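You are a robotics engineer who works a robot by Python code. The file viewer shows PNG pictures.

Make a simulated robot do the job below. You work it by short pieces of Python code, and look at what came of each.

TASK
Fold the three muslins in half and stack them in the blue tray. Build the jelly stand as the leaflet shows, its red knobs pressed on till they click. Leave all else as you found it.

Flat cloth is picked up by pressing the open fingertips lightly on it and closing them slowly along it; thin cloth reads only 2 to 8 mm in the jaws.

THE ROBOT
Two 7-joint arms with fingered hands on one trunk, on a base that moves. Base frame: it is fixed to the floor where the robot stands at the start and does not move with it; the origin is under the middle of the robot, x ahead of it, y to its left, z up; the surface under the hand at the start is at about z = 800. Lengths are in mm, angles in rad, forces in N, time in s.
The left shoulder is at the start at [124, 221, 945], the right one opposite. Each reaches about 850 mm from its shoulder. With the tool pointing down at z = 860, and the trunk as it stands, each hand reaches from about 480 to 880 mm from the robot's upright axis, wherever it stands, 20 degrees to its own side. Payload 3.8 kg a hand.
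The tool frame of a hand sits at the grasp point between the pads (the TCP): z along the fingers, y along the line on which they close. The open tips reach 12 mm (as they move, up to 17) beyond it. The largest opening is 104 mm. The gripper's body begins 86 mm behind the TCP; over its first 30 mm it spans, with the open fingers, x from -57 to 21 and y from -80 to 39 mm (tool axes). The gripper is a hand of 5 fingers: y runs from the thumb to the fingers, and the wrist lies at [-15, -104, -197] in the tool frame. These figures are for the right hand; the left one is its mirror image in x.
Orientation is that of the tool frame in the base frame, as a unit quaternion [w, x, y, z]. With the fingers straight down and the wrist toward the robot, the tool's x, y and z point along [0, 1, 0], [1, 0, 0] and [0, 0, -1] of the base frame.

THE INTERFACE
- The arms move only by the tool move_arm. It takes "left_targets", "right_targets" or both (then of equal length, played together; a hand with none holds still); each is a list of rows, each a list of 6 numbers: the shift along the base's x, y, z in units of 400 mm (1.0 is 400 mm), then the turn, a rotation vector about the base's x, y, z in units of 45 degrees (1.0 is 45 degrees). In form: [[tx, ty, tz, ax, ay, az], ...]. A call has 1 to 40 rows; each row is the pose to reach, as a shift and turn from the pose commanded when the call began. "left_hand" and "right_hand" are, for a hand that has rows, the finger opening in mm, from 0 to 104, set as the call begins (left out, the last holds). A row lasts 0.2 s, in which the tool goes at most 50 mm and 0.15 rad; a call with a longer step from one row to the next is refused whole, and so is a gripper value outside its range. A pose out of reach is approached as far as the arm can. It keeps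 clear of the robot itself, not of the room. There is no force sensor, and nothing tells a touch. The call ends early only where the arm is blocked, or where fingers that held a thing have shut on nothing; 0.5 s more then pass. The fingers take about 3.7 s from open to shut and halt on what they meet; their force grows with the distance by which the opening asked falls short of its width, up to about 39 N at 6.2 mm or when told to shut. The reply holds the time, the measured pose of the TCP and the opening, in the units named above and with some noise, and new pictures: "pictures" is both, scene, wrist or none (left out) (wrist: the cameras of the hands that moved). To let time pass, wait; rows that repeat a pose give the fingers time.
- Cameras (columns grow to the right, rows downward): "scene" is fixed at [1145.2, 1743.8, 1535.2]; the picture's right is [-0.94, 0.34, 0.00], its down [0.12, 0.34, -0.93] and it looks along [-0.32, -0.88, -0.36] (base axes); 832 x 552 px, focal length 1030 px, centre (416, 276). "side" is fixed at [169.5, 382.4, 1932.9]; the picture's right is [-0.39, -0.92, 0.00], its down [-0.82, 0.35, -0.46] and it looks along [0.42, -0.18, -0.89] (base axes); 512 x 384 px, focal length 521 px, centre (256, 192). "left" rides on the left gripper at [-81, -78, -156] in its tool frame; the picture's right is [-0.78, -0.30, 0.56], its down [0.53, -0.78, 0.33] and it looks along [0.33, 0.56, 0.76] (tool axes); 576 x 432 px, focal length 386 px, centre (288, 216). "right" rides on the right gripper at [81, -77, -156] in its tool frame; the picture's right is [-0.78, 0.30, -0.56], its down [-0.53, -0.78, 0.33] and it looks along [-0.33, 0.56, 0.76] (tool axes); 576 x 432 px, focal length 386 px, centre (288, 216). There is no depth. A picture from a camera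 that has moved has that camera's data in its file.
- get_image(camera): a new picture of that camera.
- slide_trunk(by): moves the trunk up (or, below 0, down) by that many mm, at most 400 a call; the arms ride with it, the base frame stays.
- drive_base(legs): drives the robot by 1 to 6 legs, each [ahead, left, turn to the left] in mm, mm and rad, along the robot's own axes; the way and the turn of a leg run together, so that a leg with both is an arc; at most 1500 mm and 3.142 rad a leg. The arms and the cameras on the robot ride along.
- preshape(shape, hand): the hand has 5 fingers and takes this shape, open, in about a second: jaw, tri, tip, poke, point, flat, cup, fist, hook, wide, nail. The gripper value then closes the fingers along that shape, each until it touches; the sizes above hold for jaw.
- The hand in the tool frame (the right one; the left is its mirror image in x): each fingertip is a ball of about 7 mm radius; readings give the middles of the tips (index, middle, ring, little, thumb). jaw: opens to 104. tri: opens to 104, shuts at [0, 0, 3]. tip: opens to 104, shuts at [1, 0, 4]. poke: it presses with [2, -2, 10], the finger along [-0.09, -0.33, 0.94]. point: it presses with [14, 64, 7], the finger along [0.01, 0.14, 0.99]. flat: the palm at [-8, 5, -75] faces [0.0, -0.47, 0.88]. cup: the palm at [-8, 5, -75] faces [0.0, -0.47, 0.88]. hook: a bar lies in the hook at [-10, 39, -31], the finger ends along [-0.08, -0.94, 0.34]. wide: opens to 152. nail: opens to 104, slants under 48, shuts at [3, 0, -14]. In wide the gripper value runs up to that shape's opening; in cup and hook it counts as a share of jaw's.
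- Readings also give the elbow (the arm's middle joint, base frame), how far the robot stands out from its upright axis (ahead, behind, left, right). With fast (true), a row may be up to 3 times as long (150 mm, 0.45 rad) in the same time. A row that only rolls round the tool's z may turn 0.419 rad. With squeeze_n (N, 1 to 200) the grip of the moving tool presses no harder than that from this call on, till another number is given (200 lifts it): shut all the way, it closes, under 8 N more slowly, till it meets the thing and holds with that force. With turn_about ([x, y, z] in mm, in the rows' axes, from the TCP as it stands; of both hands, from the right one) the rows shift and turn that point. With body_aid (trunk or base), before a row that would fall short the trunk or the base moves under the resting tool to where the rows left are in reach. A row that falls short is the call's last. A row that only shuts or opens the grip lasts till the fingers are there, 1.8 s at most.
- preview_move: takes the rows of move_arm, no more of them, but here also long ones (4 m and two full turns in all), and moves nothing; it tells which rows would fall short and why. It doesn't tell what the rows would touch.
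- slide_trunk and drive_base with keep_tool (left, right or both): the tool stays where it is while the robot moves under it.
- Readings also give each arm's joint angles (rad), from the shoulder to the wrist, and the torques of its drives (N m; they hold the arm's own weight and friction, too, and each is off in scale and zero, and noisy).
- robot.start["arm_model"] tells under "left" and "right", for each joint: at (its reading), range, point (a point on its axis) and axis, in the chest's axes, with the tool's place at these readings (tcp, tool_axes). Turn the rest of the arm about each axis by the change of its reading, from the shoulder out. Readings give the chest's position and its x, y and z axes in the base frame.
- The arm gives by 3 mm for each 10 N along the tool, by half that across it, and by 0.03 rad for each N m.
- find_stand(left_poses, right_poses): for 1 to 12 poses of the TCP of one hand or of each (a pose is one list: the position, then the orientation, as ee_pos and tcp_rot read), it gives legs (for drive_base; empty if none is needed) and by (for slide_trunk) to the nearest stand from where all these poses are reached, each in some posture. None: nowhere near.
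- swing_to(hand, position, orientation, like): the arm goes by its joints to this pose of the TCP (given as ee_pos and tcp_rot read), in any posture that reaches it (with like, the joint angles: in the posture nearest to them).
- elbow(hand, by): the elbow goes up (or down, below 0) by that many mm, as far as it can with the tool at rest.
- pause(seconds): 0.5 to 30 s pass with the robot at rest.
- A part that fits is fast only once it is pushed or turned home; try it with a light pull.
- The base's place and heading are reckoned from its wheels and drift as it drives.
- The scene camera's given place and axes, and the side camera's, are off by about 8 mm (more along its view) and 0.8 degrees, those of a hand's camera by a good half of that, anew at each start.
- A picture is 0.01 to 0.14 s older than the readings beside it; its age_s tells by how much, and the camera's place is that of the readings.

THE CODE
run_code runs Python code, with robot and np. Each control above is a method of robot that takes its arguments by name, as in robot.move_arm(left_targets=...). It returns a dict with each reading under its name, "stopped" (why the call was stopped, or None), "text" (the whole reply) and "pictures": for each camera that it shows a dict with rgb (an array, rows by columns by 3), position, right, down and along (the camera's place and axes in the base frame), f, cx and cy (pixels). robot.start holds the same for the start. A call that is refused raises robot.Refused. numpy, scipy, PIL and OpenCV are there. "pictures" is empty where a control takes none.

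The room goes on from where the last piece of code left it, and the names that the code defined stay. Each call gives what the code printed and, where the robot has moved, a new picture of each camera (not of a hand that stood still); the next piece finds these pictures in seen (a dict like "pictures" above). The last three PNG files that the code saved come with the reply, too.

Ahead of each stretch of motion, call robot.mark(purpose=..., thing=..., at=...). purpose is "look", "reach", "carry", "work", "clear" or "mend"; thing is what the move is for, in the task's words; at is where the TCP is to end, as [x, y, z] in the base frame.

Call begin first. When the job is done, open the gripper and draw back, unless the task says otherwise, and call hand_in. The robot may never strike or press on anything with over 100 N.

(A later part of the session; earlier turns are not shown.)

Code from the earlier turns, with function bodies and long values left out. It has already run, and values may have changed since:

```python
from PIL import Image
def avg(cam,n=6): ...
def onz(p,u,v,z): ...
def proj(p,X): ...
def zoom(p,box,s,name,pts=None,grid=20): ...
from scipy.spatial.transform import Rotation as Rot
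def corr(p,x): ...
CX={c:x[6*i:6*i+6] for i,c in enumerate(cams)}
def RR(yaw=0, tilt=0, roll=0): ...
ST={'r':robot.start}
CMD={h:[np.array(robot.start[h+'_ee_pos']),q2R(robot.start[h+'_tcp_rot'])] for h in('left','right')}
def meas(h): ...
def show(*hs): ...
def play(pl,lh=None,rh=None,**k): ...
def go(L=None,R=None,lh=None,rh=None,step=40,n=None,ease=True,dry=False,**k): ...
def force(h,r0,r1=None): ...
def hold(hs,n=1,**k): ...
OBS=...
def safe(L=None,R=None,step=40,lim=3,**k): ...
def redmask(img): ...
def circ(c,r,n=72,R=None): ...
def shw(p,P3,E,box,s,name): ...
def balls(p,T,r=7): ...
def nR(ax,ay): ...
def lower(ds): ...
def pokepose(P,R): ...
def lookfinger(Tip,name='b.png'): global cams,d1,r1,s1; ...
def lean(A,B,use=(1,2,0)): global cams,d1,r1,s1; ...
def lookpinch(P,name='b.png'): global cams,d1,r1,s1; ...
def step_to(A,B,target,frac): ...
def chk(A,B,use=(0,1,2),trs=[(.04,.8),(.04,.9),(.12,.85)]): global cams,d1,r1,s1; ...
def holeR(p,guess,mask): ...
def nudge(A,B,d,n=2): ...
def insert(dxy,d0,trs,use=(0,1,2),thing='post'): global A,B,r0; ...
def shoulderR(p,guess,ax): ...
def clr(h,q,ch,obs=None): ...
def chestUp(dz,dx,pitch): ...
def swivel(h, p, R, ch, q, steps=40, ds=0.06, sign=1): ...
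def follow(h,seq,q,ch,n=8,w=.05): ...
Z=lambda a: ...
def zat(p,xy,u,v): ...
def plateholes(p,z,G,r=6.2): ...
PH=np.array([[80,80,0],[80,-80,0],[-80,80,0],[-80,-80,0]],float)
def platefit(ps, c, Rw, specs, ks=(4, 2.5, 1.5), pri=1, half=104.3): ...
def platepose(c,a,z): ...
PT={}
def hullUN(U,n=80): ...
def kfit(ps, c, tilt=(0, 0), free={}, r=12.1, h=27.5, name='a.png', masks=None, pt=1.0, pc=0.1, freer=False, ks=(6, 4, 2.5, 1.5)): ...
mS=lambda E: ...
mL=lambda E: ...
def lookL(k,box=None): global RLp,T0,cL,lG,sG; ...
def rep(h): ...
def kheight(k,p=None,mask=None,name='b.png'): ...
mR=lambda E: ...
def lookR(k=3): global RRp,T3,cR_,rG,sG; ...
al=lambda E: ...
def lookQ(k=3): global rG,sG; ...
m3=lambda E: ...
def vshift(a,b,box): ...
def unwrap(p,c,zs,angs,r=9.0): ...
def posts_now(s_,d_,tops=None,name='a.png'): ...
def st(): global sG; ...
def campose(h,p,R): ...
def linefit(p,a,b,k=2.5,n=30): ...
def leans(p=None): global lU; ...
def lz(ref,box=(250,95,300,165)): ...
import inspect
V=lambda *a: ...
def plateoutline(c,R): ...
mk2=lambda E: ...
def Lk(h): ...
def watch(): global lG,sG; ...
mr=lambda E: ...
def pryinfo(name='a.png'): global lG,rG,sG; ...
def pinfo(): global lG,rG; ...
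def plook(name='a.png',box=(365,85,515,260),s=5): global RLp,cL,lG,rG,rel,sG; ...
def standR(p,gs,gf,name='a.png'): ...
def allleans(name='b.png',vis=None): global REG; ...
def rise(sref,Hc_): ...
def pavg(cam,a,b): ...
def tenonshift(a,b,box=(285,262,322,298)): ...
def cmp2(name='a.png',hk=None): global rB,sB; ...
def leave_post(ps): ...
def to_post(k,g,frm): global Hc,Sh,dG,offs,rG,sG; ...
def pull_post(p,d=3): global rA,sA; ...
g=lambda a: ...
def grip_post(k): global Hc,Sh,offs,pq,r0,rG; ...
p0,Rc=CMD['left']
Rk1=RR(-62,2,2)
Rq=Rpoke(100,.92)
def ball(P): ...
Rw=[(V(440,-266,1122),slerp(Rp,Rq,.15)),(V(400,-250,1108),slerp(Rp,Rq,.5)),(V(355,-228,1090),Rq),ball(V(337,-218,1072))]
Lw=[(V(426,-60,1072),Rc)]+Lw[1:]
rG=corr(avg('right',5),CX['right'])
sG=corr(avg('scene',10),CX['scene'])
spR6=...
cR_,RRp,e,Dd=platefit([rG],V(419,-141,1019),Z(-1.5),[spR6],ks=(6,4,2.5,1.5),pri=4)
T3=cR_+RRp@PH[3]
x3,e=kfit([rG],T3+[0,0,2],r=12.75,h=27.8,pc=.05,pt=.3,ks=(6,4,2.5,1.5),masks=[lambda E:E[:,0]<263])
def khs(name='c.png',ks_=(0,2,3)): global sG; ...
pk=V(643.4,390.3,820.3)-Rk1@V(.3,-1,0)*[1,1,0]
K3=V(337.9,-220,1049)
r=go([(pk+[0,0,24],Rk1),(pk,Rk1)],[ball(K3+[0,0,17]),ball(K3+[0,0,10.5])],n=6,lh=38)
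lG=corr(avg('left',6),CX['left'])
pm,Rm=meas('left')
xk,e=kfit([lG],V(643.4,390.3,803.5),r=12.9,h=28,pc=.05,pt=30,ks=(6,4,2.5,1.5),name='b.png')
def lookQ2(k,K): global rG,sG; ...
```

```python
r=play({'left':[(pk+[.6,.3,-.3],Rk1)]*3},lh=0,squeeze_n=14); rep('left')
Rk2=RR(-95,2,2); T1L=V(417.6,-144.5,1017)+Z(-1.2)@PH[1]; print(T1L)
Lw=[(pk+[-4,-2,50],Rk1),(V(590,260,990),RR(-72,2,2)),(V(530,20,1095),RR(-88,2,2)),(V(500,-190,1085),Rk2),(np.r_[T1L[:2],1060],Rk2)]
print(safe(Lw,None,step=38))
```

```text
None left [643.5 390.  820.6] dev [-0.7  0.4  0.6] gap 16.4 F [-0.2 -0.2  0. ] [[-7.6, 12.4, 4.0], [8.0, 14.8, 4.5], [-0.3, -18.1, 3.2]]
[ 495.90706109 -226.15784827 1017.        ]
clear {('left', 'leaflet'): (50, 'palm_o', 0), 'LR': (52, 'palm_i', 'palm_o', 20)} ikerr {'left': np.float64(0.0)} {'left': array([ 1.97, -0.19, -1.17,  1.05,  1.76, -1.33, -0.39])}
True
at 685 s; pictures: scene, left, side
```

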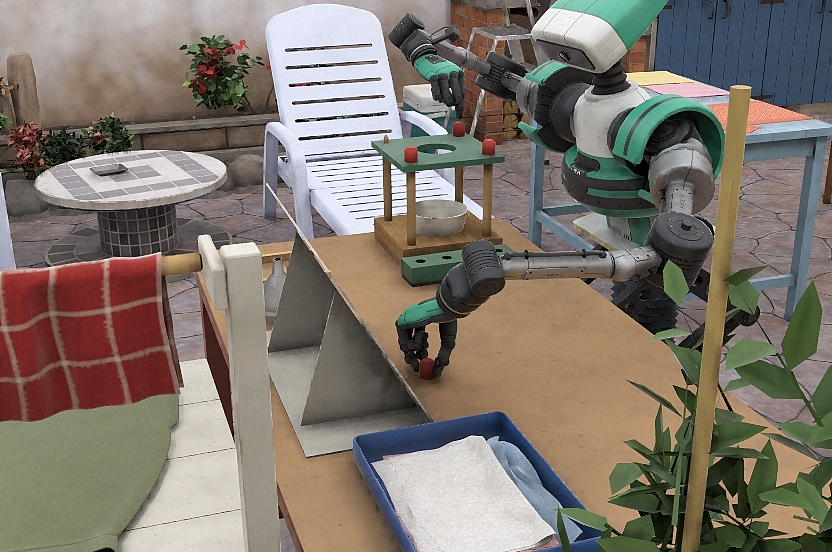

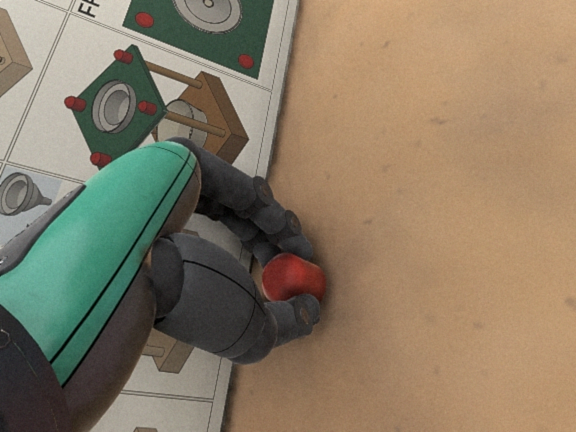

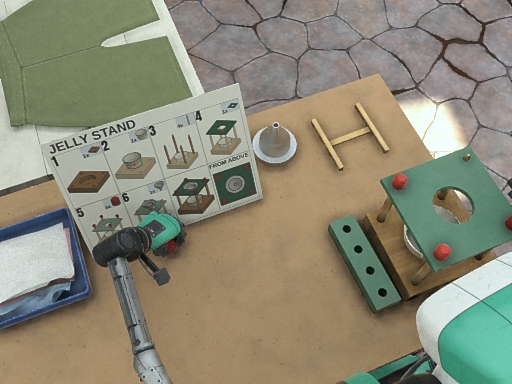

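```python
robot.mark(purpose='carry',thing='red knob',at=list(Lw[-1][0]))
r=go(Lw,None,step=38); show(); 
lG=corr(avg('left',6),CX['left']); sG=corr(avg('scene',10),CX['scene']); pm,Rm=meas('left')
spL8=[('c',None),('e',[104.3,-60,0],[104.3,-100,0]),('e',[100,-104.3,0],[-20,-104.3,0])]
shw(lG,plateoutline(V(417.6,-144.5,1017),Z(-1.2)),None,(150,0,576,432),2.4,'b.png');
u,v=proj(sG,np.r_[PT[1][:2],1035]); zoom(sG,(int(u)-22,int(v)-34,int(u)+22,int(v)+20),14,'a.png',grid=0)
```

```text
left [ 495.3 -226.3 1061. ] ypr [-95.1   2.3   1.8] gap 16.8 dev [-0.6 -0.1  1. ] q [2.058, -0.154, -1.302, 1.058, 1.922, -1.244, -0.414] tq [12.21, 1.71, 10.81, -0.42, 0.24, 0.54, 0.1] elbow [389.9, 171.0, 1149.0]
right [ 340.4 -222.3 1062.8] ypr [99.2 17.6  5. ] gap 0.0 dev [-0.5 -0.7  0.2] q [1.943, 1.651, -1.236, 2.103, 2.724, -1.607, -0.99] tq [4.62, -0.28, 5.63, -1.31, 0.83, 0.51, -0.22] elbow [122.9, -493.1, 1081.1]
base [39.7, 20.1, 0.001] chest [78.7, 21.3, 1079.5] t 689.5
at 690 s; pictures: scene, left, side, b.png, a.png
```

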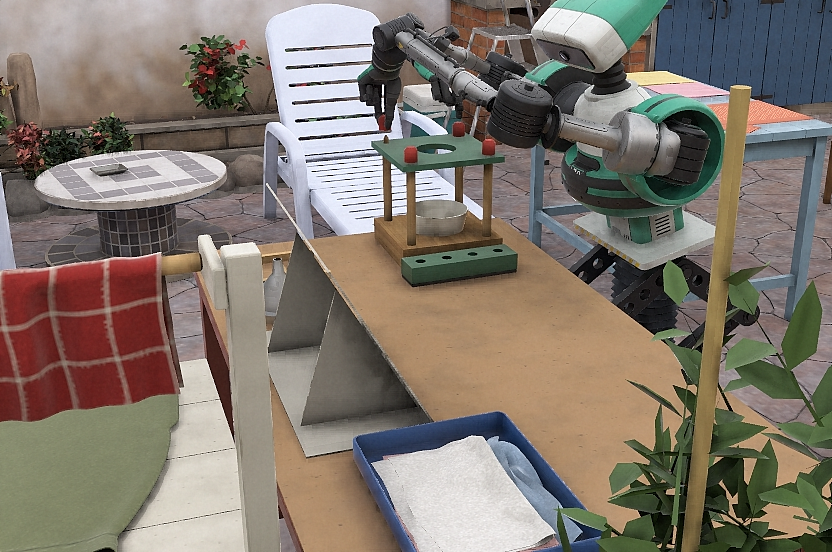

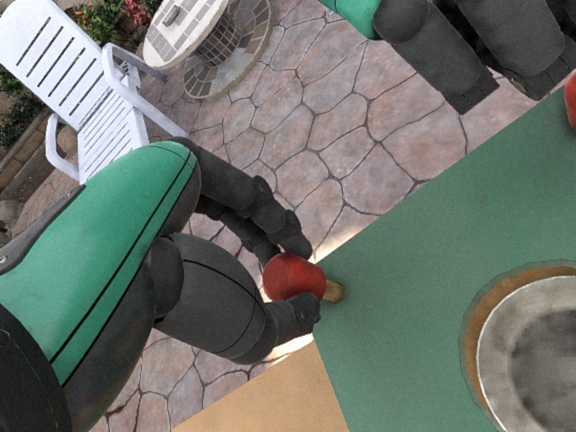

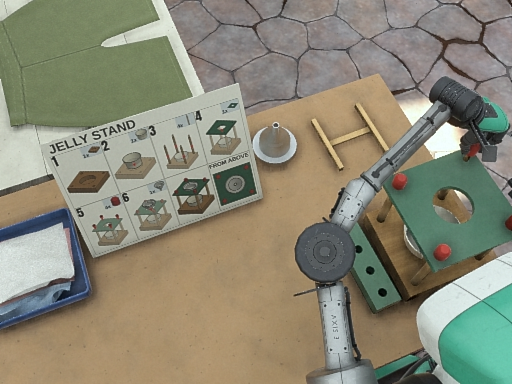

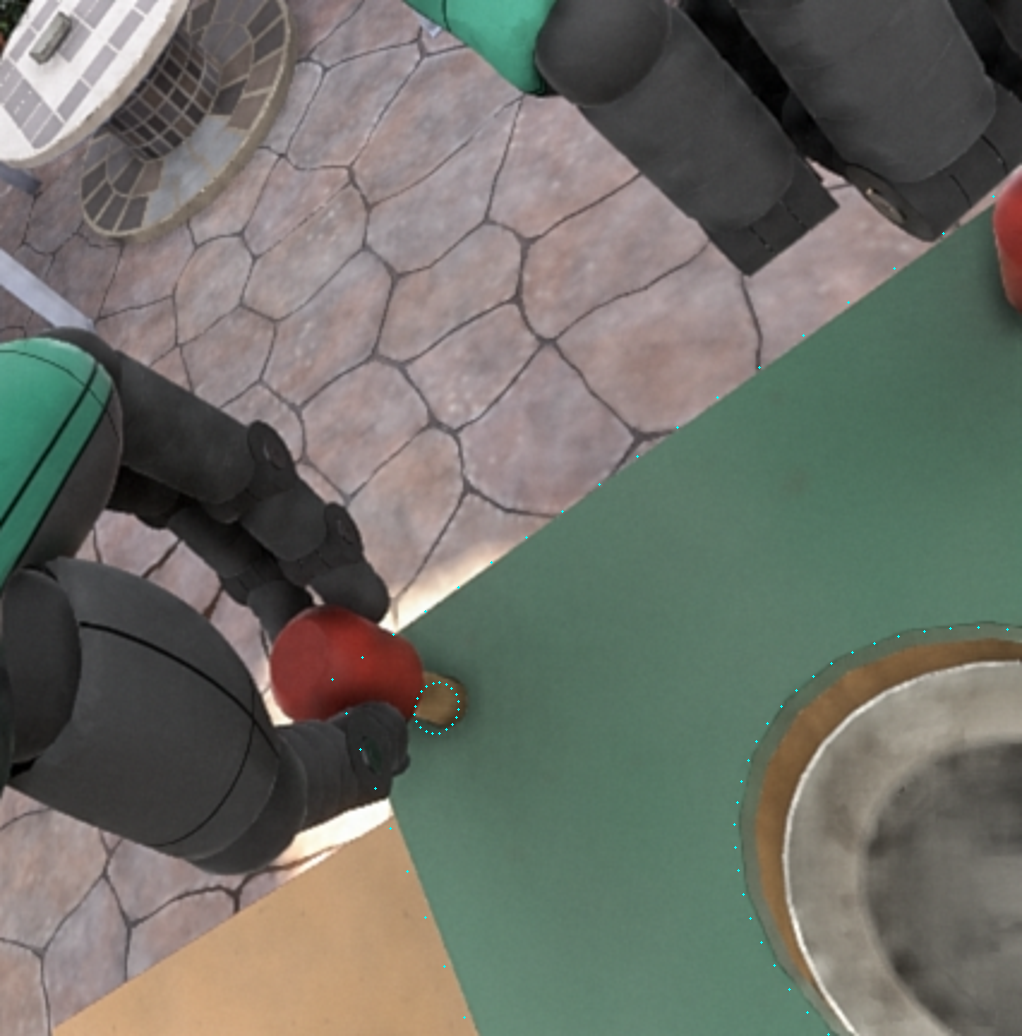

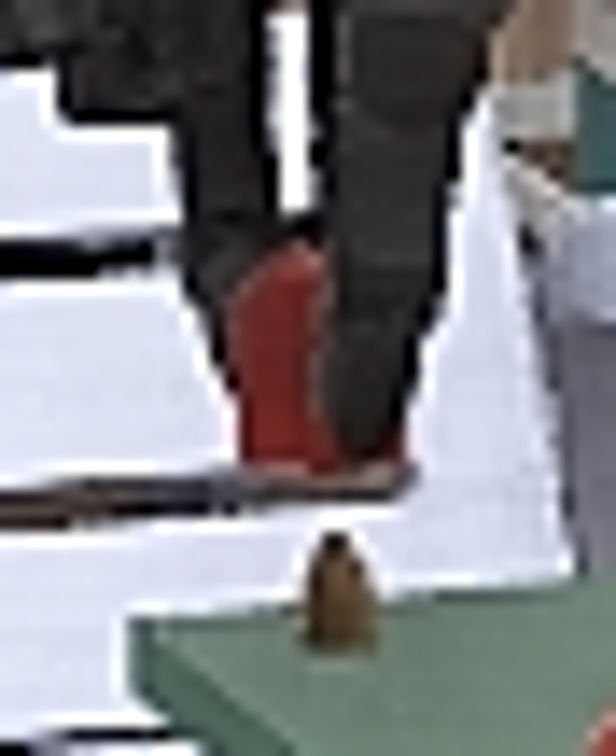

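```python
spL8=[('c',None),('e',[104.3,-55,0],[104.3,0,0]),('e',[90,-104.3,0],[-50,-104.3,0]),('h',1,lambda U:U[:,0]>334)]
cL,RLp,e,Dd=platefit([lG],V(417,-145.3,1017),Z(-1.2),[spL8],ks=(5,4,2.5,1.5),pri=5); T0=cL+RLp@PH[1]; print(cL.round(1),Rot.from_matrix(RLp).as_euler('xyz',degrees=True).round(2),e,T0.round(1))
mk2=lambda E: ~((E[:,1]>288)&(E[:,0]>283)&(E[:,0]<322))&~((E[:,1]<258)&(E[:,0]>281)&(E[:,0]<312))
x,e=kfit([lG],pm+[0,0,-17.5],r=12.9,h=28,masks=[mk2],pc=.15,pt=1.0); print(x.round(3),e)
u_=proj(lG,T0); print('tenon foot px',u_, 'knob-tenon',(x[:3]-T0).round(1))
zoom(lG,(255,240,355,320),10,'b.png',pts=[u_,proj(lG,T0+[0,0,14])],grid=10)
```

```text
[ 416.3 -145.  1016.5] [ 0.87 -0.14 -1.51] 0.1 [ 494.1 -227.  1015.5]
[ 497.299 -227.226 1041.347   -0.006   -0.023   12.899   28.   ] 0.12
tenon foot px [334.289191   292.18192876] knob-tenon [ 3.2 -0.2 25.9]
at 690 s; pictures: a.png, b.png
```

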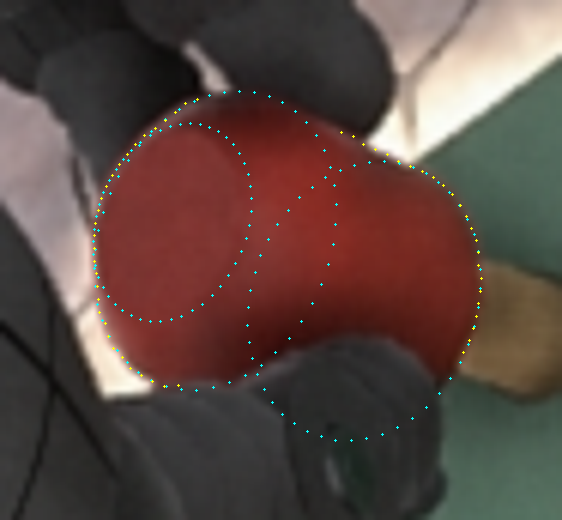

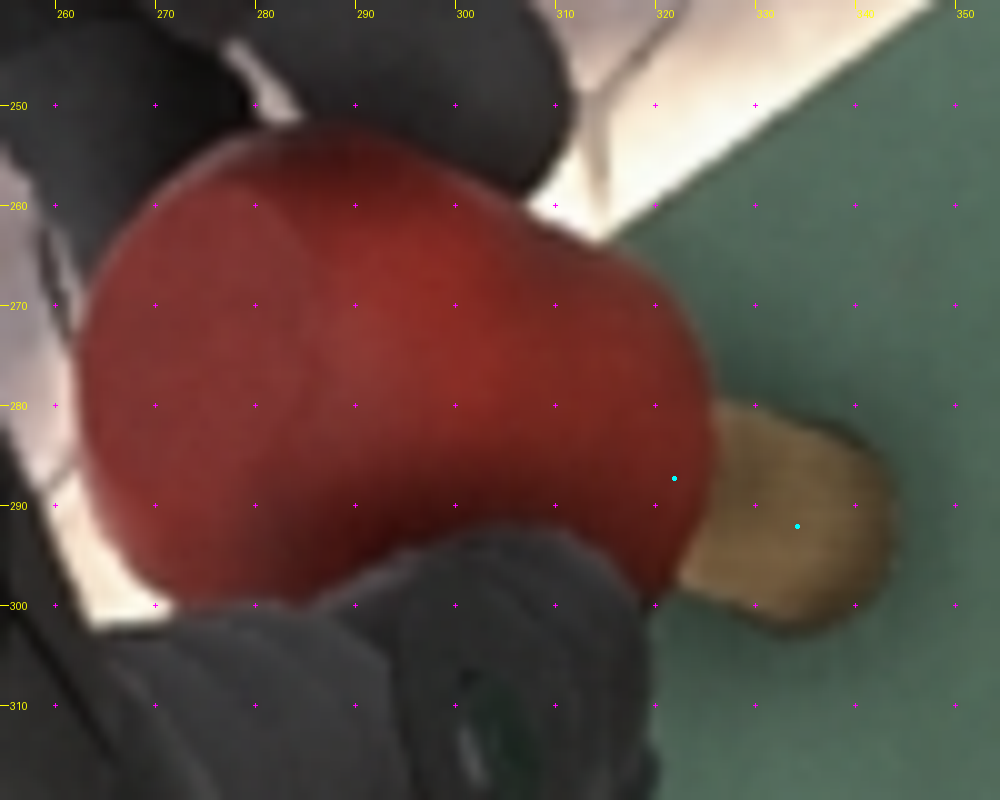

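```python
pc_,Rc=CMD['left']; r0=ST['r']; dR=Rot.from_rotvec([-.02,0,0]).as_matrix(); Rk2=dR@Rc; pe=pc_+V(-2.5,.6,-24)
robot.mark(purpose='carry',thing='red knob',at=list(pe))
r=go([(pe+[0,0,17],Rk2),(pe,Rk2)],n=6); dv=rep('left')
if abs(dv[2])<2 and not r['stopped']:
    robot.mark(purpose='clear',thing='red knob',at=list(pe+[0,0,40])); r=hold(['left'],3,lh=42); rep('left')
lG=corr(avg('left',6),CX['left']); zoom(lG,(235,220,375,350),6,'b.png',grid=0)
```

```text
None left [ 493.3 -225.9 1036.2] dev [-0.1 -0.3  0.2] gap 16.8 F [-0.4 -1.3 -1.1] [[-8.2, 13.0, 4.2], [8.0, 14.8, 4.5], [-1.3, -16.8, 3.2]]
None left [ 493.3 -225.5 1036.6] dev [-0.1  0.1  0.6] gap 41.4 F [-0.1 -0.6 -1.1] [[-9.5, 28.3, 4.1], [9.6, 28.0, 3.4], [0.1, -29.8, 2.7]]
at 693 s; pictures: scene, left, side, b.png
```

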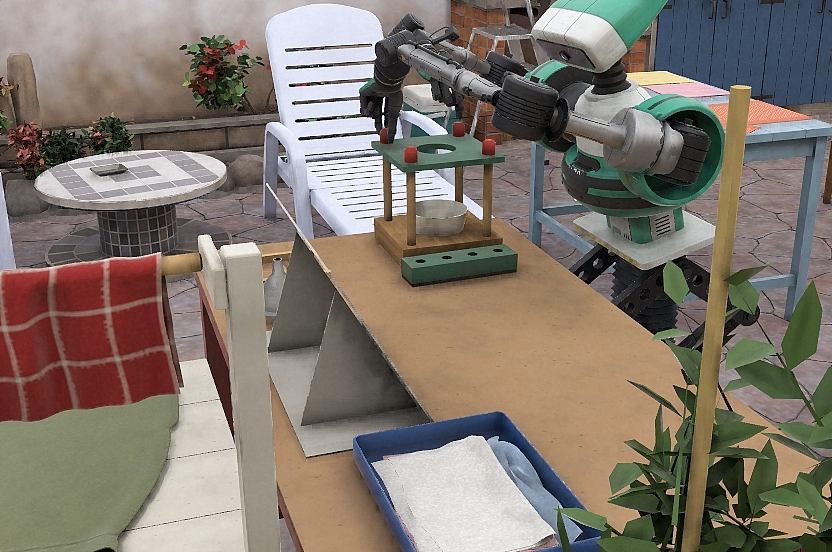

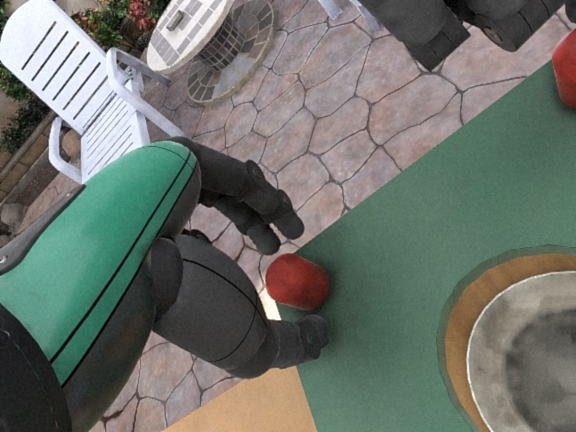

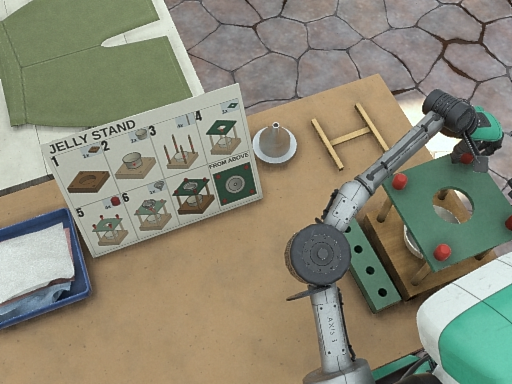

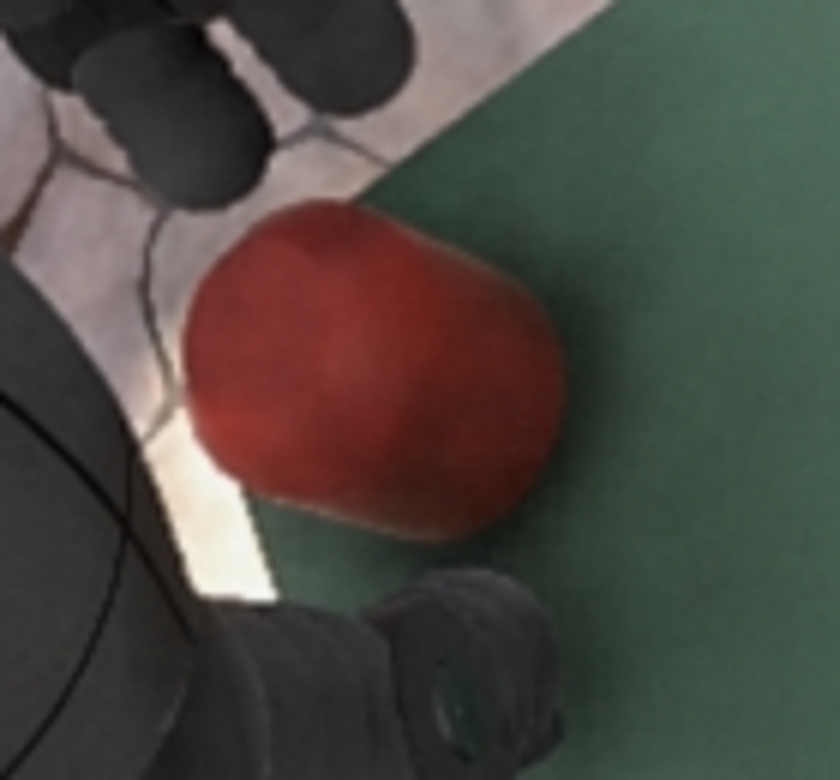

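```python
OBS['knobs']=(np.array([[501,-63,1034.],[338,-219,1034.],[339,-60,1034.],[497,-223,1034.]]),14)
p0,Rc=CMD['left']
Lw=[(p0+[0,0,36],Rc),(V(540,-190,1105),RR(-82,4,1)),(V(690,0,1125),RR(-30,12,0))]
print(safe(Lw,None,step=38))
robot.mark(purpose='reach',thing='funnel',at=[690,0,1125])
r=go(Lw,None,step=38); show()
lookQ2(3,K3); kh0=khs(ks_=(0,1,2,3)); sK0=sG
```

```text
clear {'LR': (51, 'palm_i', 'palm_o', 0)} ikerr {'left': np.float64(0.0)} {'left': array([ 2.29,  0.37, -1.61,  1.28,  1.61, -1.05,  0.47])}
True
left [ 689.7    0.5 1125.7] ypr [-30.1  12.4  -0.5] gap 41.4 dev [-0.3  0.5  0.7] q [2.433, 0.361, -1.829, 1.285, 1.799, -0.918, 0.454] tq [13.05, 0.0, 11.03, -4.11, -0.31, 0.49, -0.03] elbow [349.9, 320.0, 1231.0]
right [ 340.6 -222.1 1062.7] ypr [99.2 17.6  5. ] gap 0.0 dev [-0.3 -0.5  0.1] q [1.943, 1.651, -1.237, 2.105, 2.724, -1.606, -0.991] tq [5.53, -1.1, 6.1, -1.38, 0.84, 0.37, -0.21] elbow [122.2, -493.1, 1080.9]
base [39.7, 20.1, 0.001] chest [78.7, 21.5, 1079.9] t 695.8
ball-top [ 1.  -1.4 11.7]
knob 0 side 0.7  above plate 1.4 mm 0.08
knob 1 side 3.0  above plate 1.2 mm 0.11
knob 2 side 2.7  above plate 0.7 mm 0.07
knob 3 side 2.8  above plate 1.0 mm 0.14
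at 696 s; pictures: scene, left, side, a.png, c.png
```

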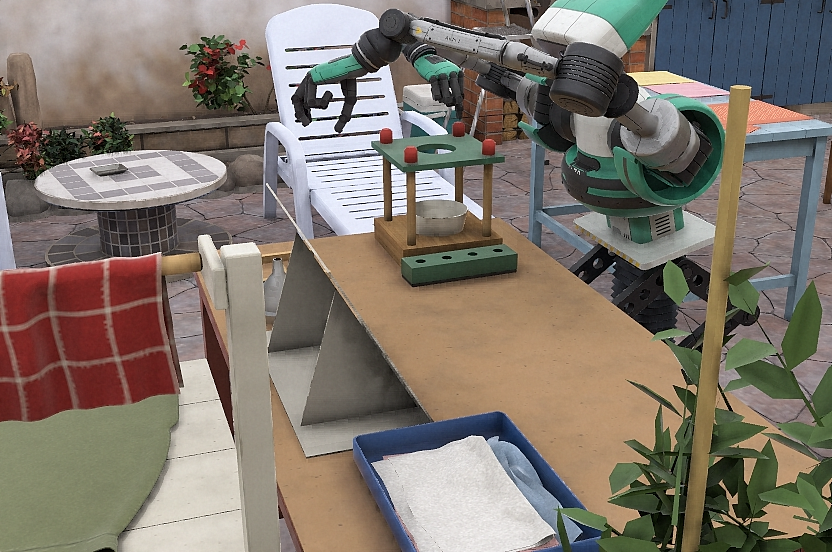

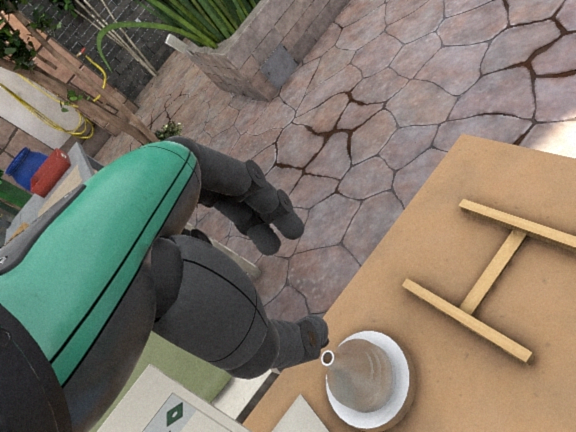

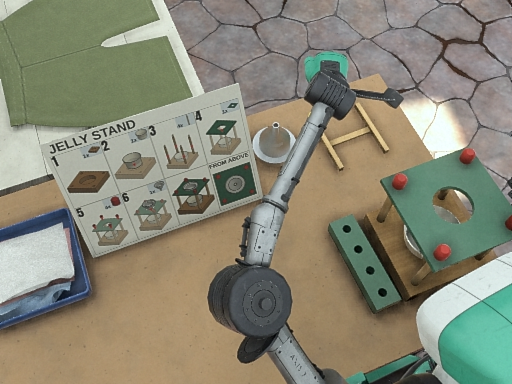

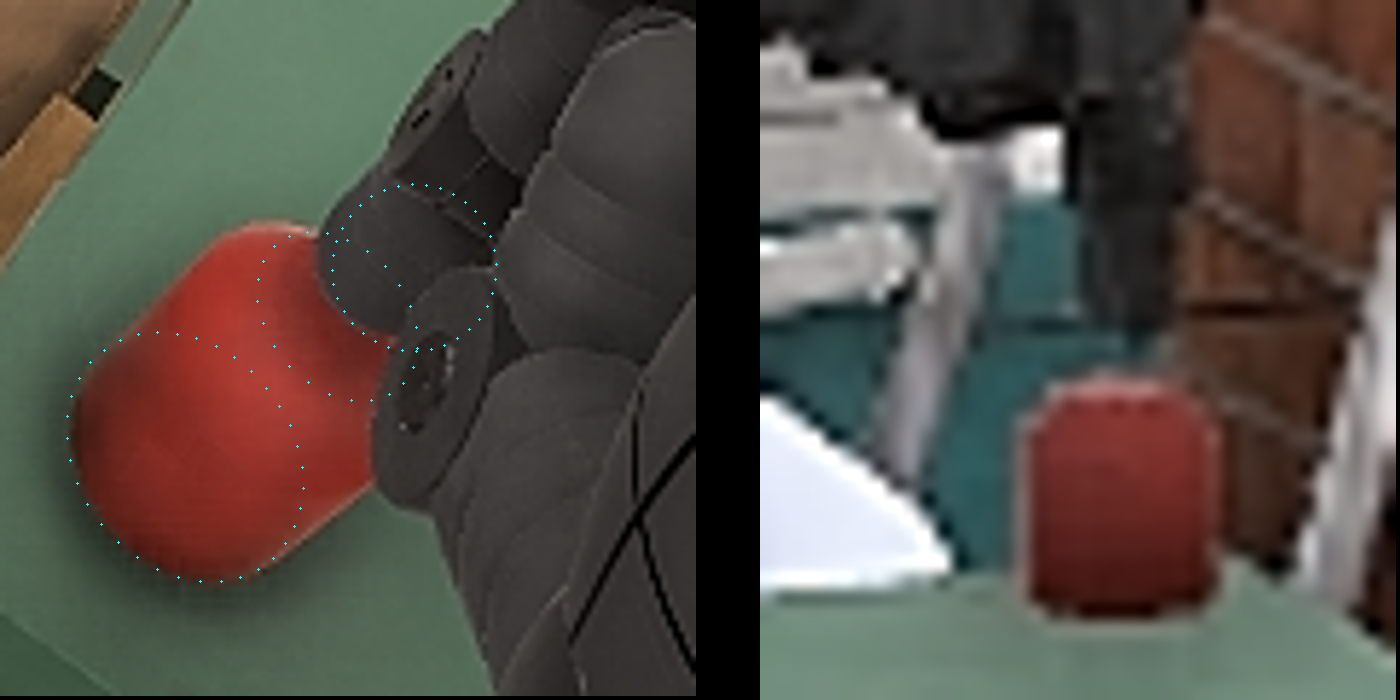

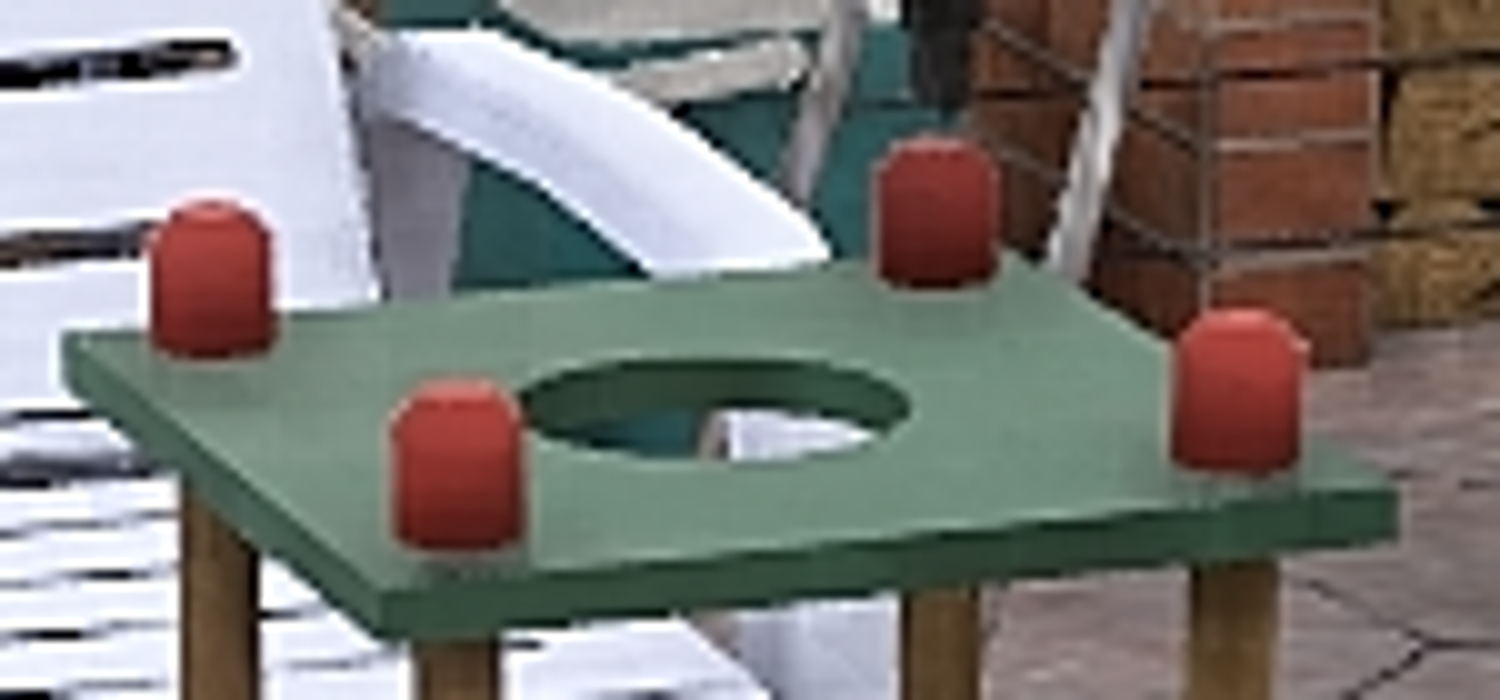

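```python
def kh(k,s):
    c=np.r_[PT[k][:2],1012.1]; u,v=proj(s,c+[0,0,14])
    x,e=kfit([s],c,free={0:(kh0[k][7],kh0[k][8])},r=12.6,h=27.6,pc=50,pt=50,masks=[lambda E:E[:,1]>v-2.5],name=None,ks=(3,2,1.5)); sc=np.linalg.norm(c-s['position'])/s['f']
    return np.array([x[7]*sc,-x[8]*sc/.97])
spS9=[('e',[104.3,100,0],[104.3,-100,0]),('e',[100,104.3,-12],[-100,104.3,-12]),('e',[100,104.3,0],[-100,104.3,0]),('e',[104.3,100,-12],[104.3,-100,-12]),('c',None)]
def pshift(s): return np.array([float(v) for v in vshift(sK0,s,(418,142,458,166))][:2])*1.95*[1,-1]
KH0={k:kh(k,sK0) for k in range(4)}; print(KH0)
def kstate(k):
    global sG
    sG=corr(avg('scene',10),CX['scene']); d=kh(k,sG)-KH0[k]; ps_=pshift(sG); print('   knob',k,'moved side %.1f down %.1f'%(d[0],-d[1]),'| plate side %.1f down %.1f'%(ps_[0],-ps_[1])); return -d[1]+ps_[1]
def press(k,ds,n=2):
    for d in ds:
        z=CMD['right'][0][2]; tg=pP+V(.12,-.03,0)*max(0,d-4)+V(0,0,-d); p0=CMD['right'][0].copy()
        r=play({'right':[(p0+(tg-p0)*(i+1)/n,Rq) for i in range(n)]}); dv=meas('right')[0]-CMD['right'][0]
        print(r['stopped'],'d',d,'z',meas('right')[0][2],'dev',dv.round(1),'F',force('right',r0),r['right_fingertips'][0]); s=kstate(k)
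        if r['stopped']: break
    return s
pP=CMD['right'][0]+V(.3,.7,0); r0=ST['r']
robot.mark(purpose='work',thing='red knob (press till it clicks)',at=list(pP-[0,0,7]))
press(3,[9,14],n=3); lookQ2(3,K3)
```

```text
{0: array([0.66710518, 1.41089433]), 1: array([3.06572439, 1.31660657]), 2: array([2.64400985, 0.83465575]), 3: array([2.86400254, 1.33253143])}
None d 9 z 1055.8 dev [-0.3 -0.8  2.2] F [-0.7  0.8  4.3] [1.4, 0.3, 2.3]
   knob 3 moved side 0.3 down 0.2 | plate side 0.0 down 0.0
None d 14 z 1054.6 dev [-1.1 -0.3  6. ] F [ 0.3  0.6 14.4] [1.7, 1.4, 3.9]
   knob 3 moved side 0.3 down 1.0 | plate side 0.0 down 0.0
ball-top [1.  0.6 2.5]
at 698 s; pictures: scene, right, side, a.png
```

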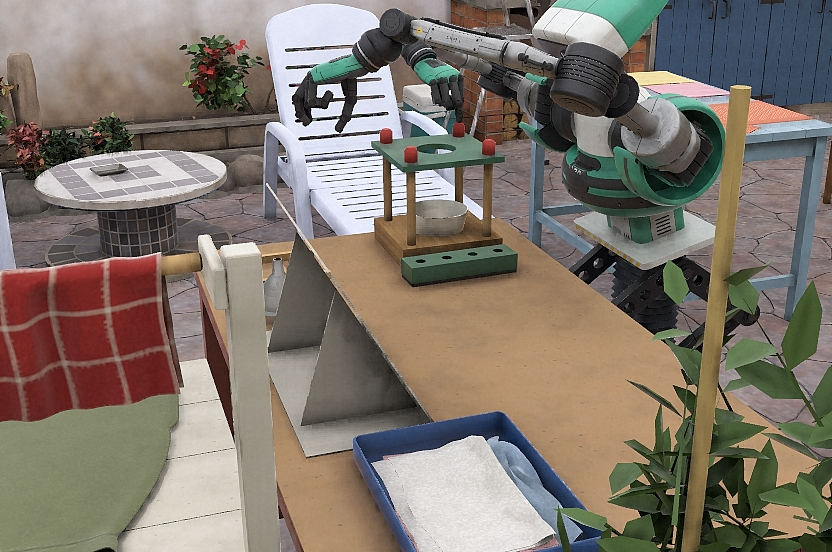

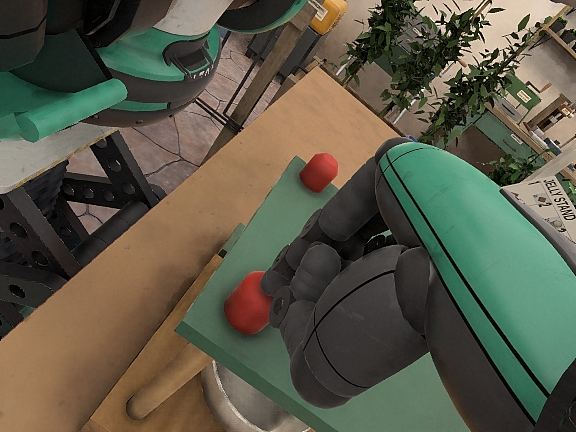

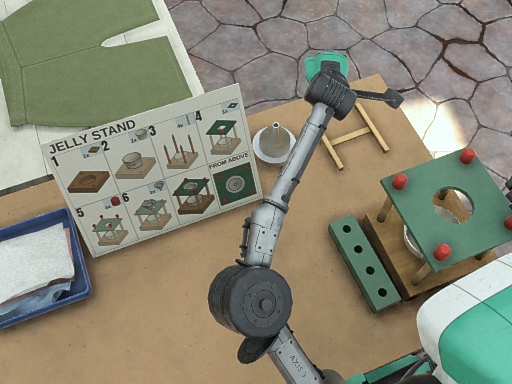

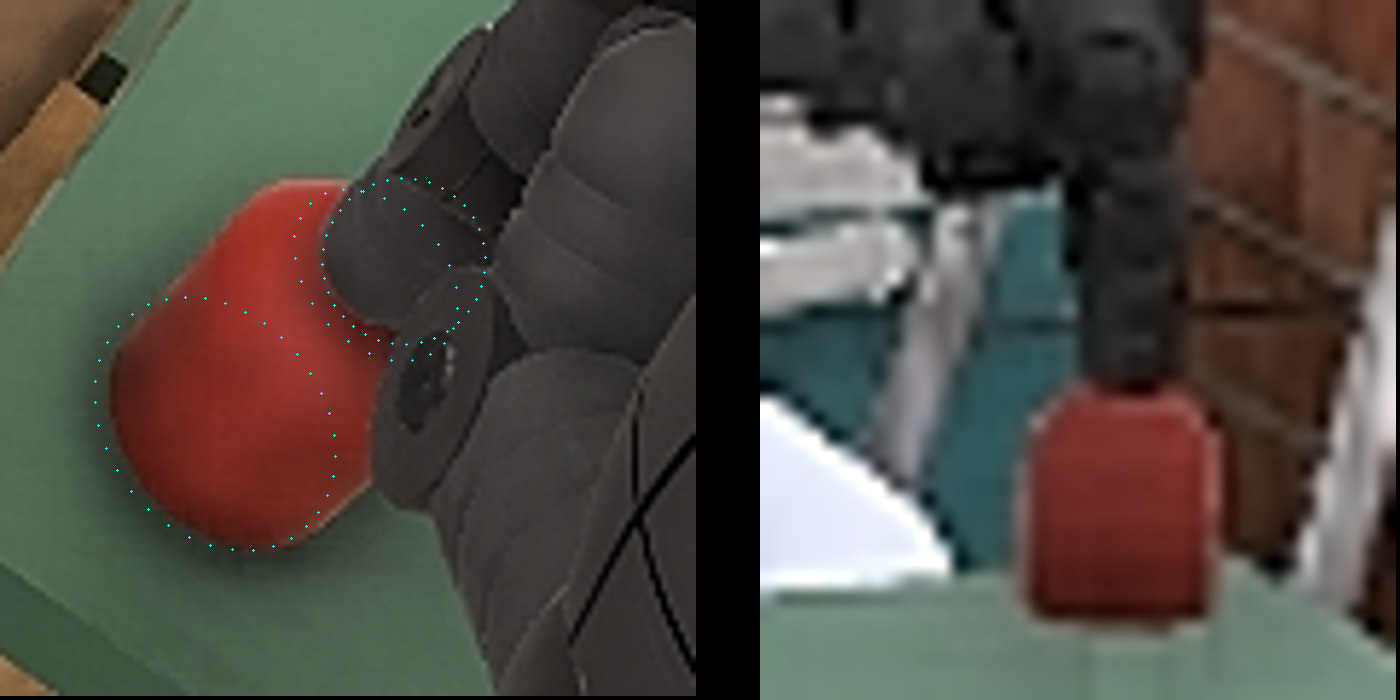

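```python
press(3,[17.5,20.5]); lookQ2(3,K3)
```

```text
None d 17.5 z 1053.7 dev [-1.5 -0.4  8.6] F [-0.5  1.1 20.1] [2.4, 0.8, 3.5]
   knob 3 moved side 0.8 down 2.3 | plate side 0.0 down 0.0
None d 20.5 z 1053.7 dev [-1.7  0.4 11.6] F [-1.4  0.5 27.5] [2.4, 0.8, 3.5]
   knob 3 moved side 0.7 down 2.2 | plate side 0.0 down 0.0
ball-top [0.7 0.3 1.8]
at 699 s; pictures: scene, side, a.png
```

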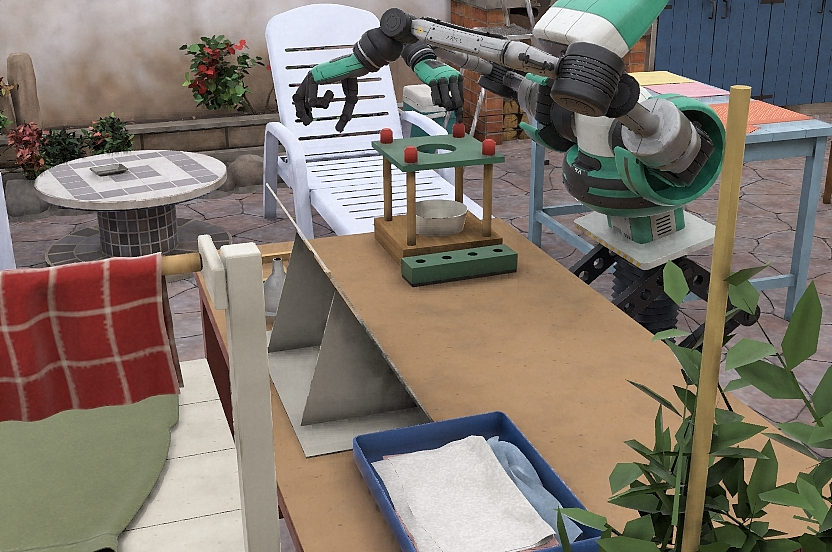

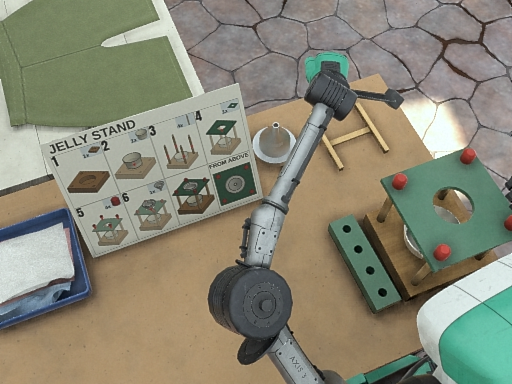

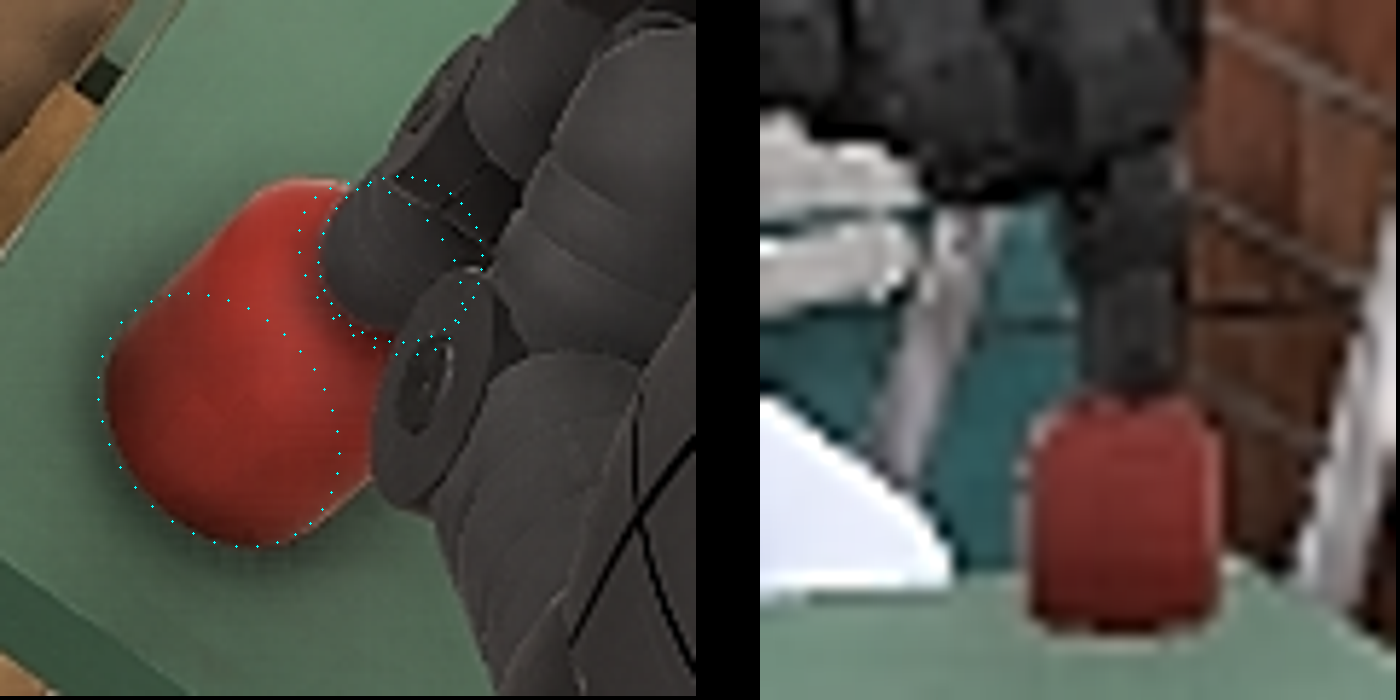

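```python
def next_knob(k,K,kprev):
    global K3,pP,r0,rG
    robot.mark(purpose='reach',thing='red knob',at=list(ball(K+[0,0,11])[0]))
    tg=ball(K+[0,0,11])[0]; Rw=[(pP+[0,0,-6],Rq),(pP+[0,0,8],Rq),((pP+tg)/2+[0,0,20],Rq),(tg+[0,0,6],Rq),(tg,Rq)]
    ok=safe(None,Rw,step=25,skip=('knobs','plate'))
    if not ok: return
    r=go(None,Rw,step=25); r0=r; show('right'); kstate(kprev)
    rG=corr(avg('right',5),CX['right'])
    x,e=kfit([rG],K-[0,0,27.8],r=12.75,h=27.8,pc=.05,pt=1.5,ks=(8,6,4,2.5,1.5),masks=[lambda E:(E[:,0]<256)|(E[:,1]>322)&(E[:,0]<266)],name='b.png'); print(x.round(2),e)
    K3=onz(rG,*proj(rG,x[:3]+nR(-x[4],x[3])[:,2]*14),1035.2)+[0,0,13.8]; print('knob top',K3.round(1)); lookQ2(k,K3)
next_knob(2,V(340,-60,1049),3)
```

```text
clear {} ikerr {'right': np.float64(0.0)} {'right': array([ 1.88,  1.26, -1.15,  2.26,  2.56, -1.2 , -0.64])}
right [ 342.2  -61.9 1063. ] ypr [99.2 17.8  5.3] gap 0.0 dev [-0.8 -0.3 -0.1] q [2.037, 1.274, -1.304, 2.265, 2.602, -1.175, -0.674] tq [7.41, -0.28, 5.91, -1.93, 0.61, 0.76, -0.24] elbow [227.9, -470.0, 1102.9]
base [39.7, 20.1, 0.001] chest [79.2, 21.3, 1078.9] t 701.4
   knob 3 moved side -0.2 down 1.6 | plate side 0.0 down 0.0
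[ 339.13  -58.7  1020.88   -0.03   -0.07   12.75   27.8 ] 0.07
knob top [ 338.6  -59.9 1049. ]
ball-top [-0.1 -2.8 11.9]
at 701 s; pictures: scene, right, side, b.png, a.png
```

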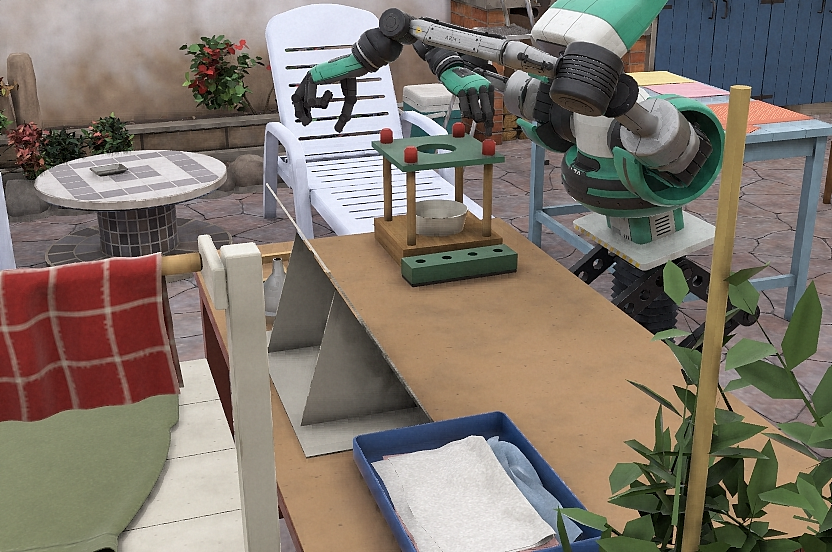

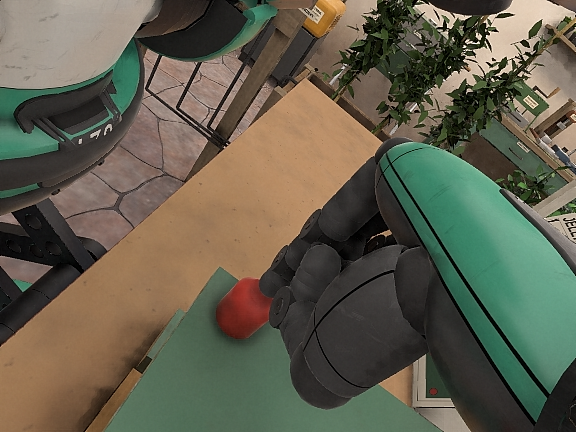

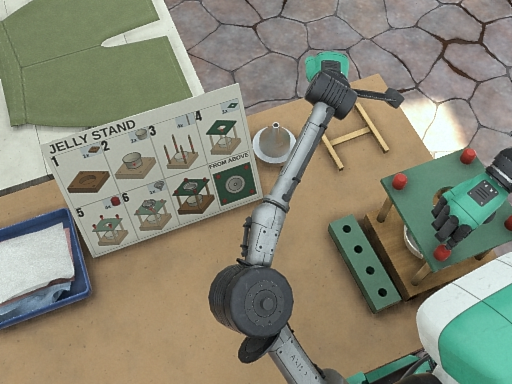

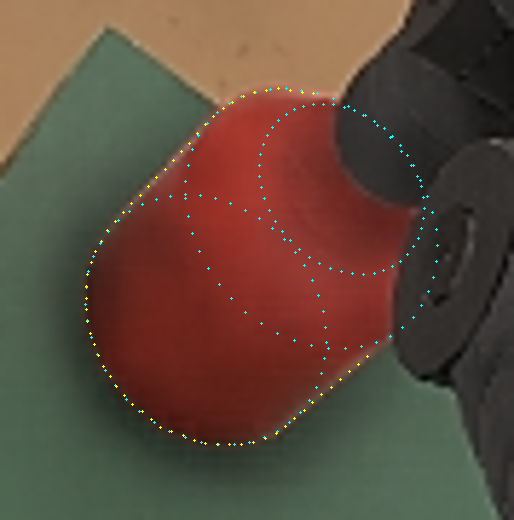

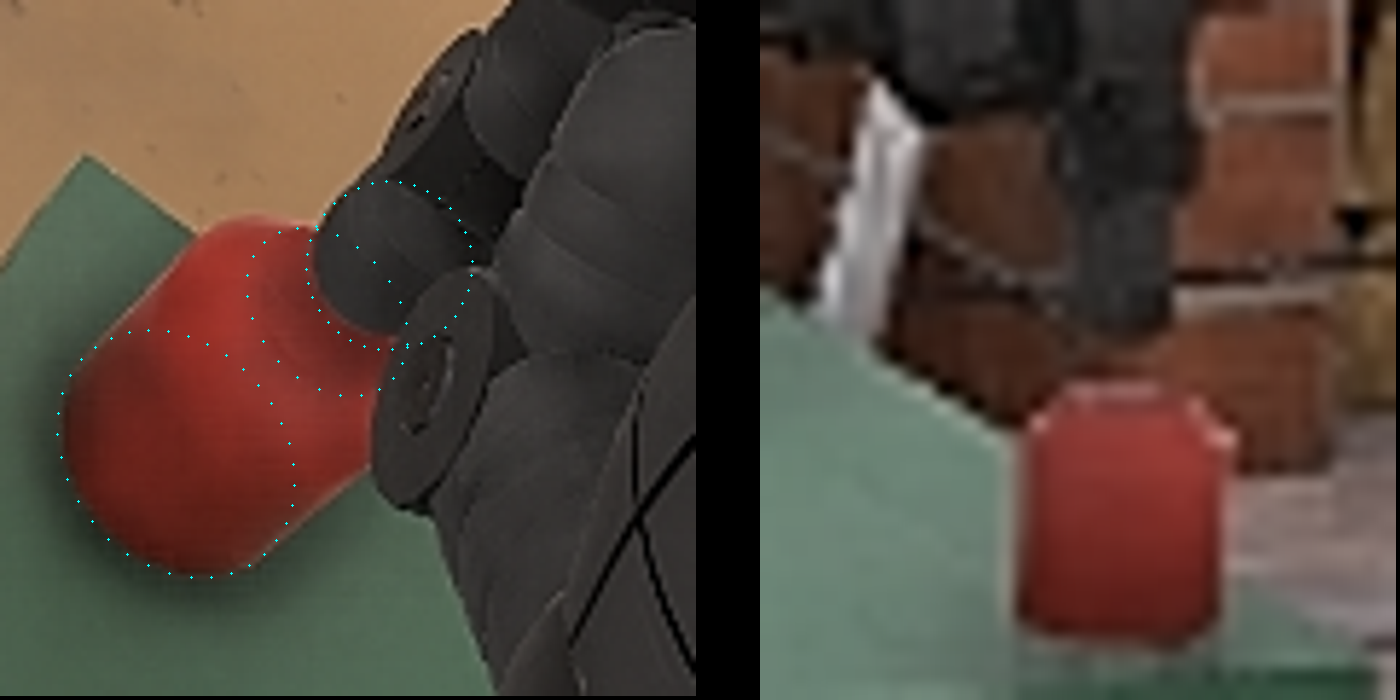

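```python
pP=CMD['right'][0]+V(-.2,.7,-.5)
robot.mark(purpose='work',thing='red knob (press till it clicks)',at=list(pP-[0,0,9]))
press(2,[13],n=4); press(2,[20.5],n=4); lookQ2(2,K3)
```

```text
None d 13 z 1054.2 dev [-0.2 -0.9  4.6] F [ 0.3  1.1 10.3] [1.4, 0.5, 2.9]
   knob 2 moved side -0.3 down 2.4 | plate side 0.0 down 0.2
None d 20.5 z 1054.2 dev [-1.1 -0.5 12.1] F [-0.1  2.5 27.1] [2.2, 1.3, 4.0]
   knob 2 moved side 0.0 down 2.9 | plate side 0.2 down 0.2
ball-top [2.2 0.1 2. ]
at 704 s; pictures: scene, right, side, a.png
```

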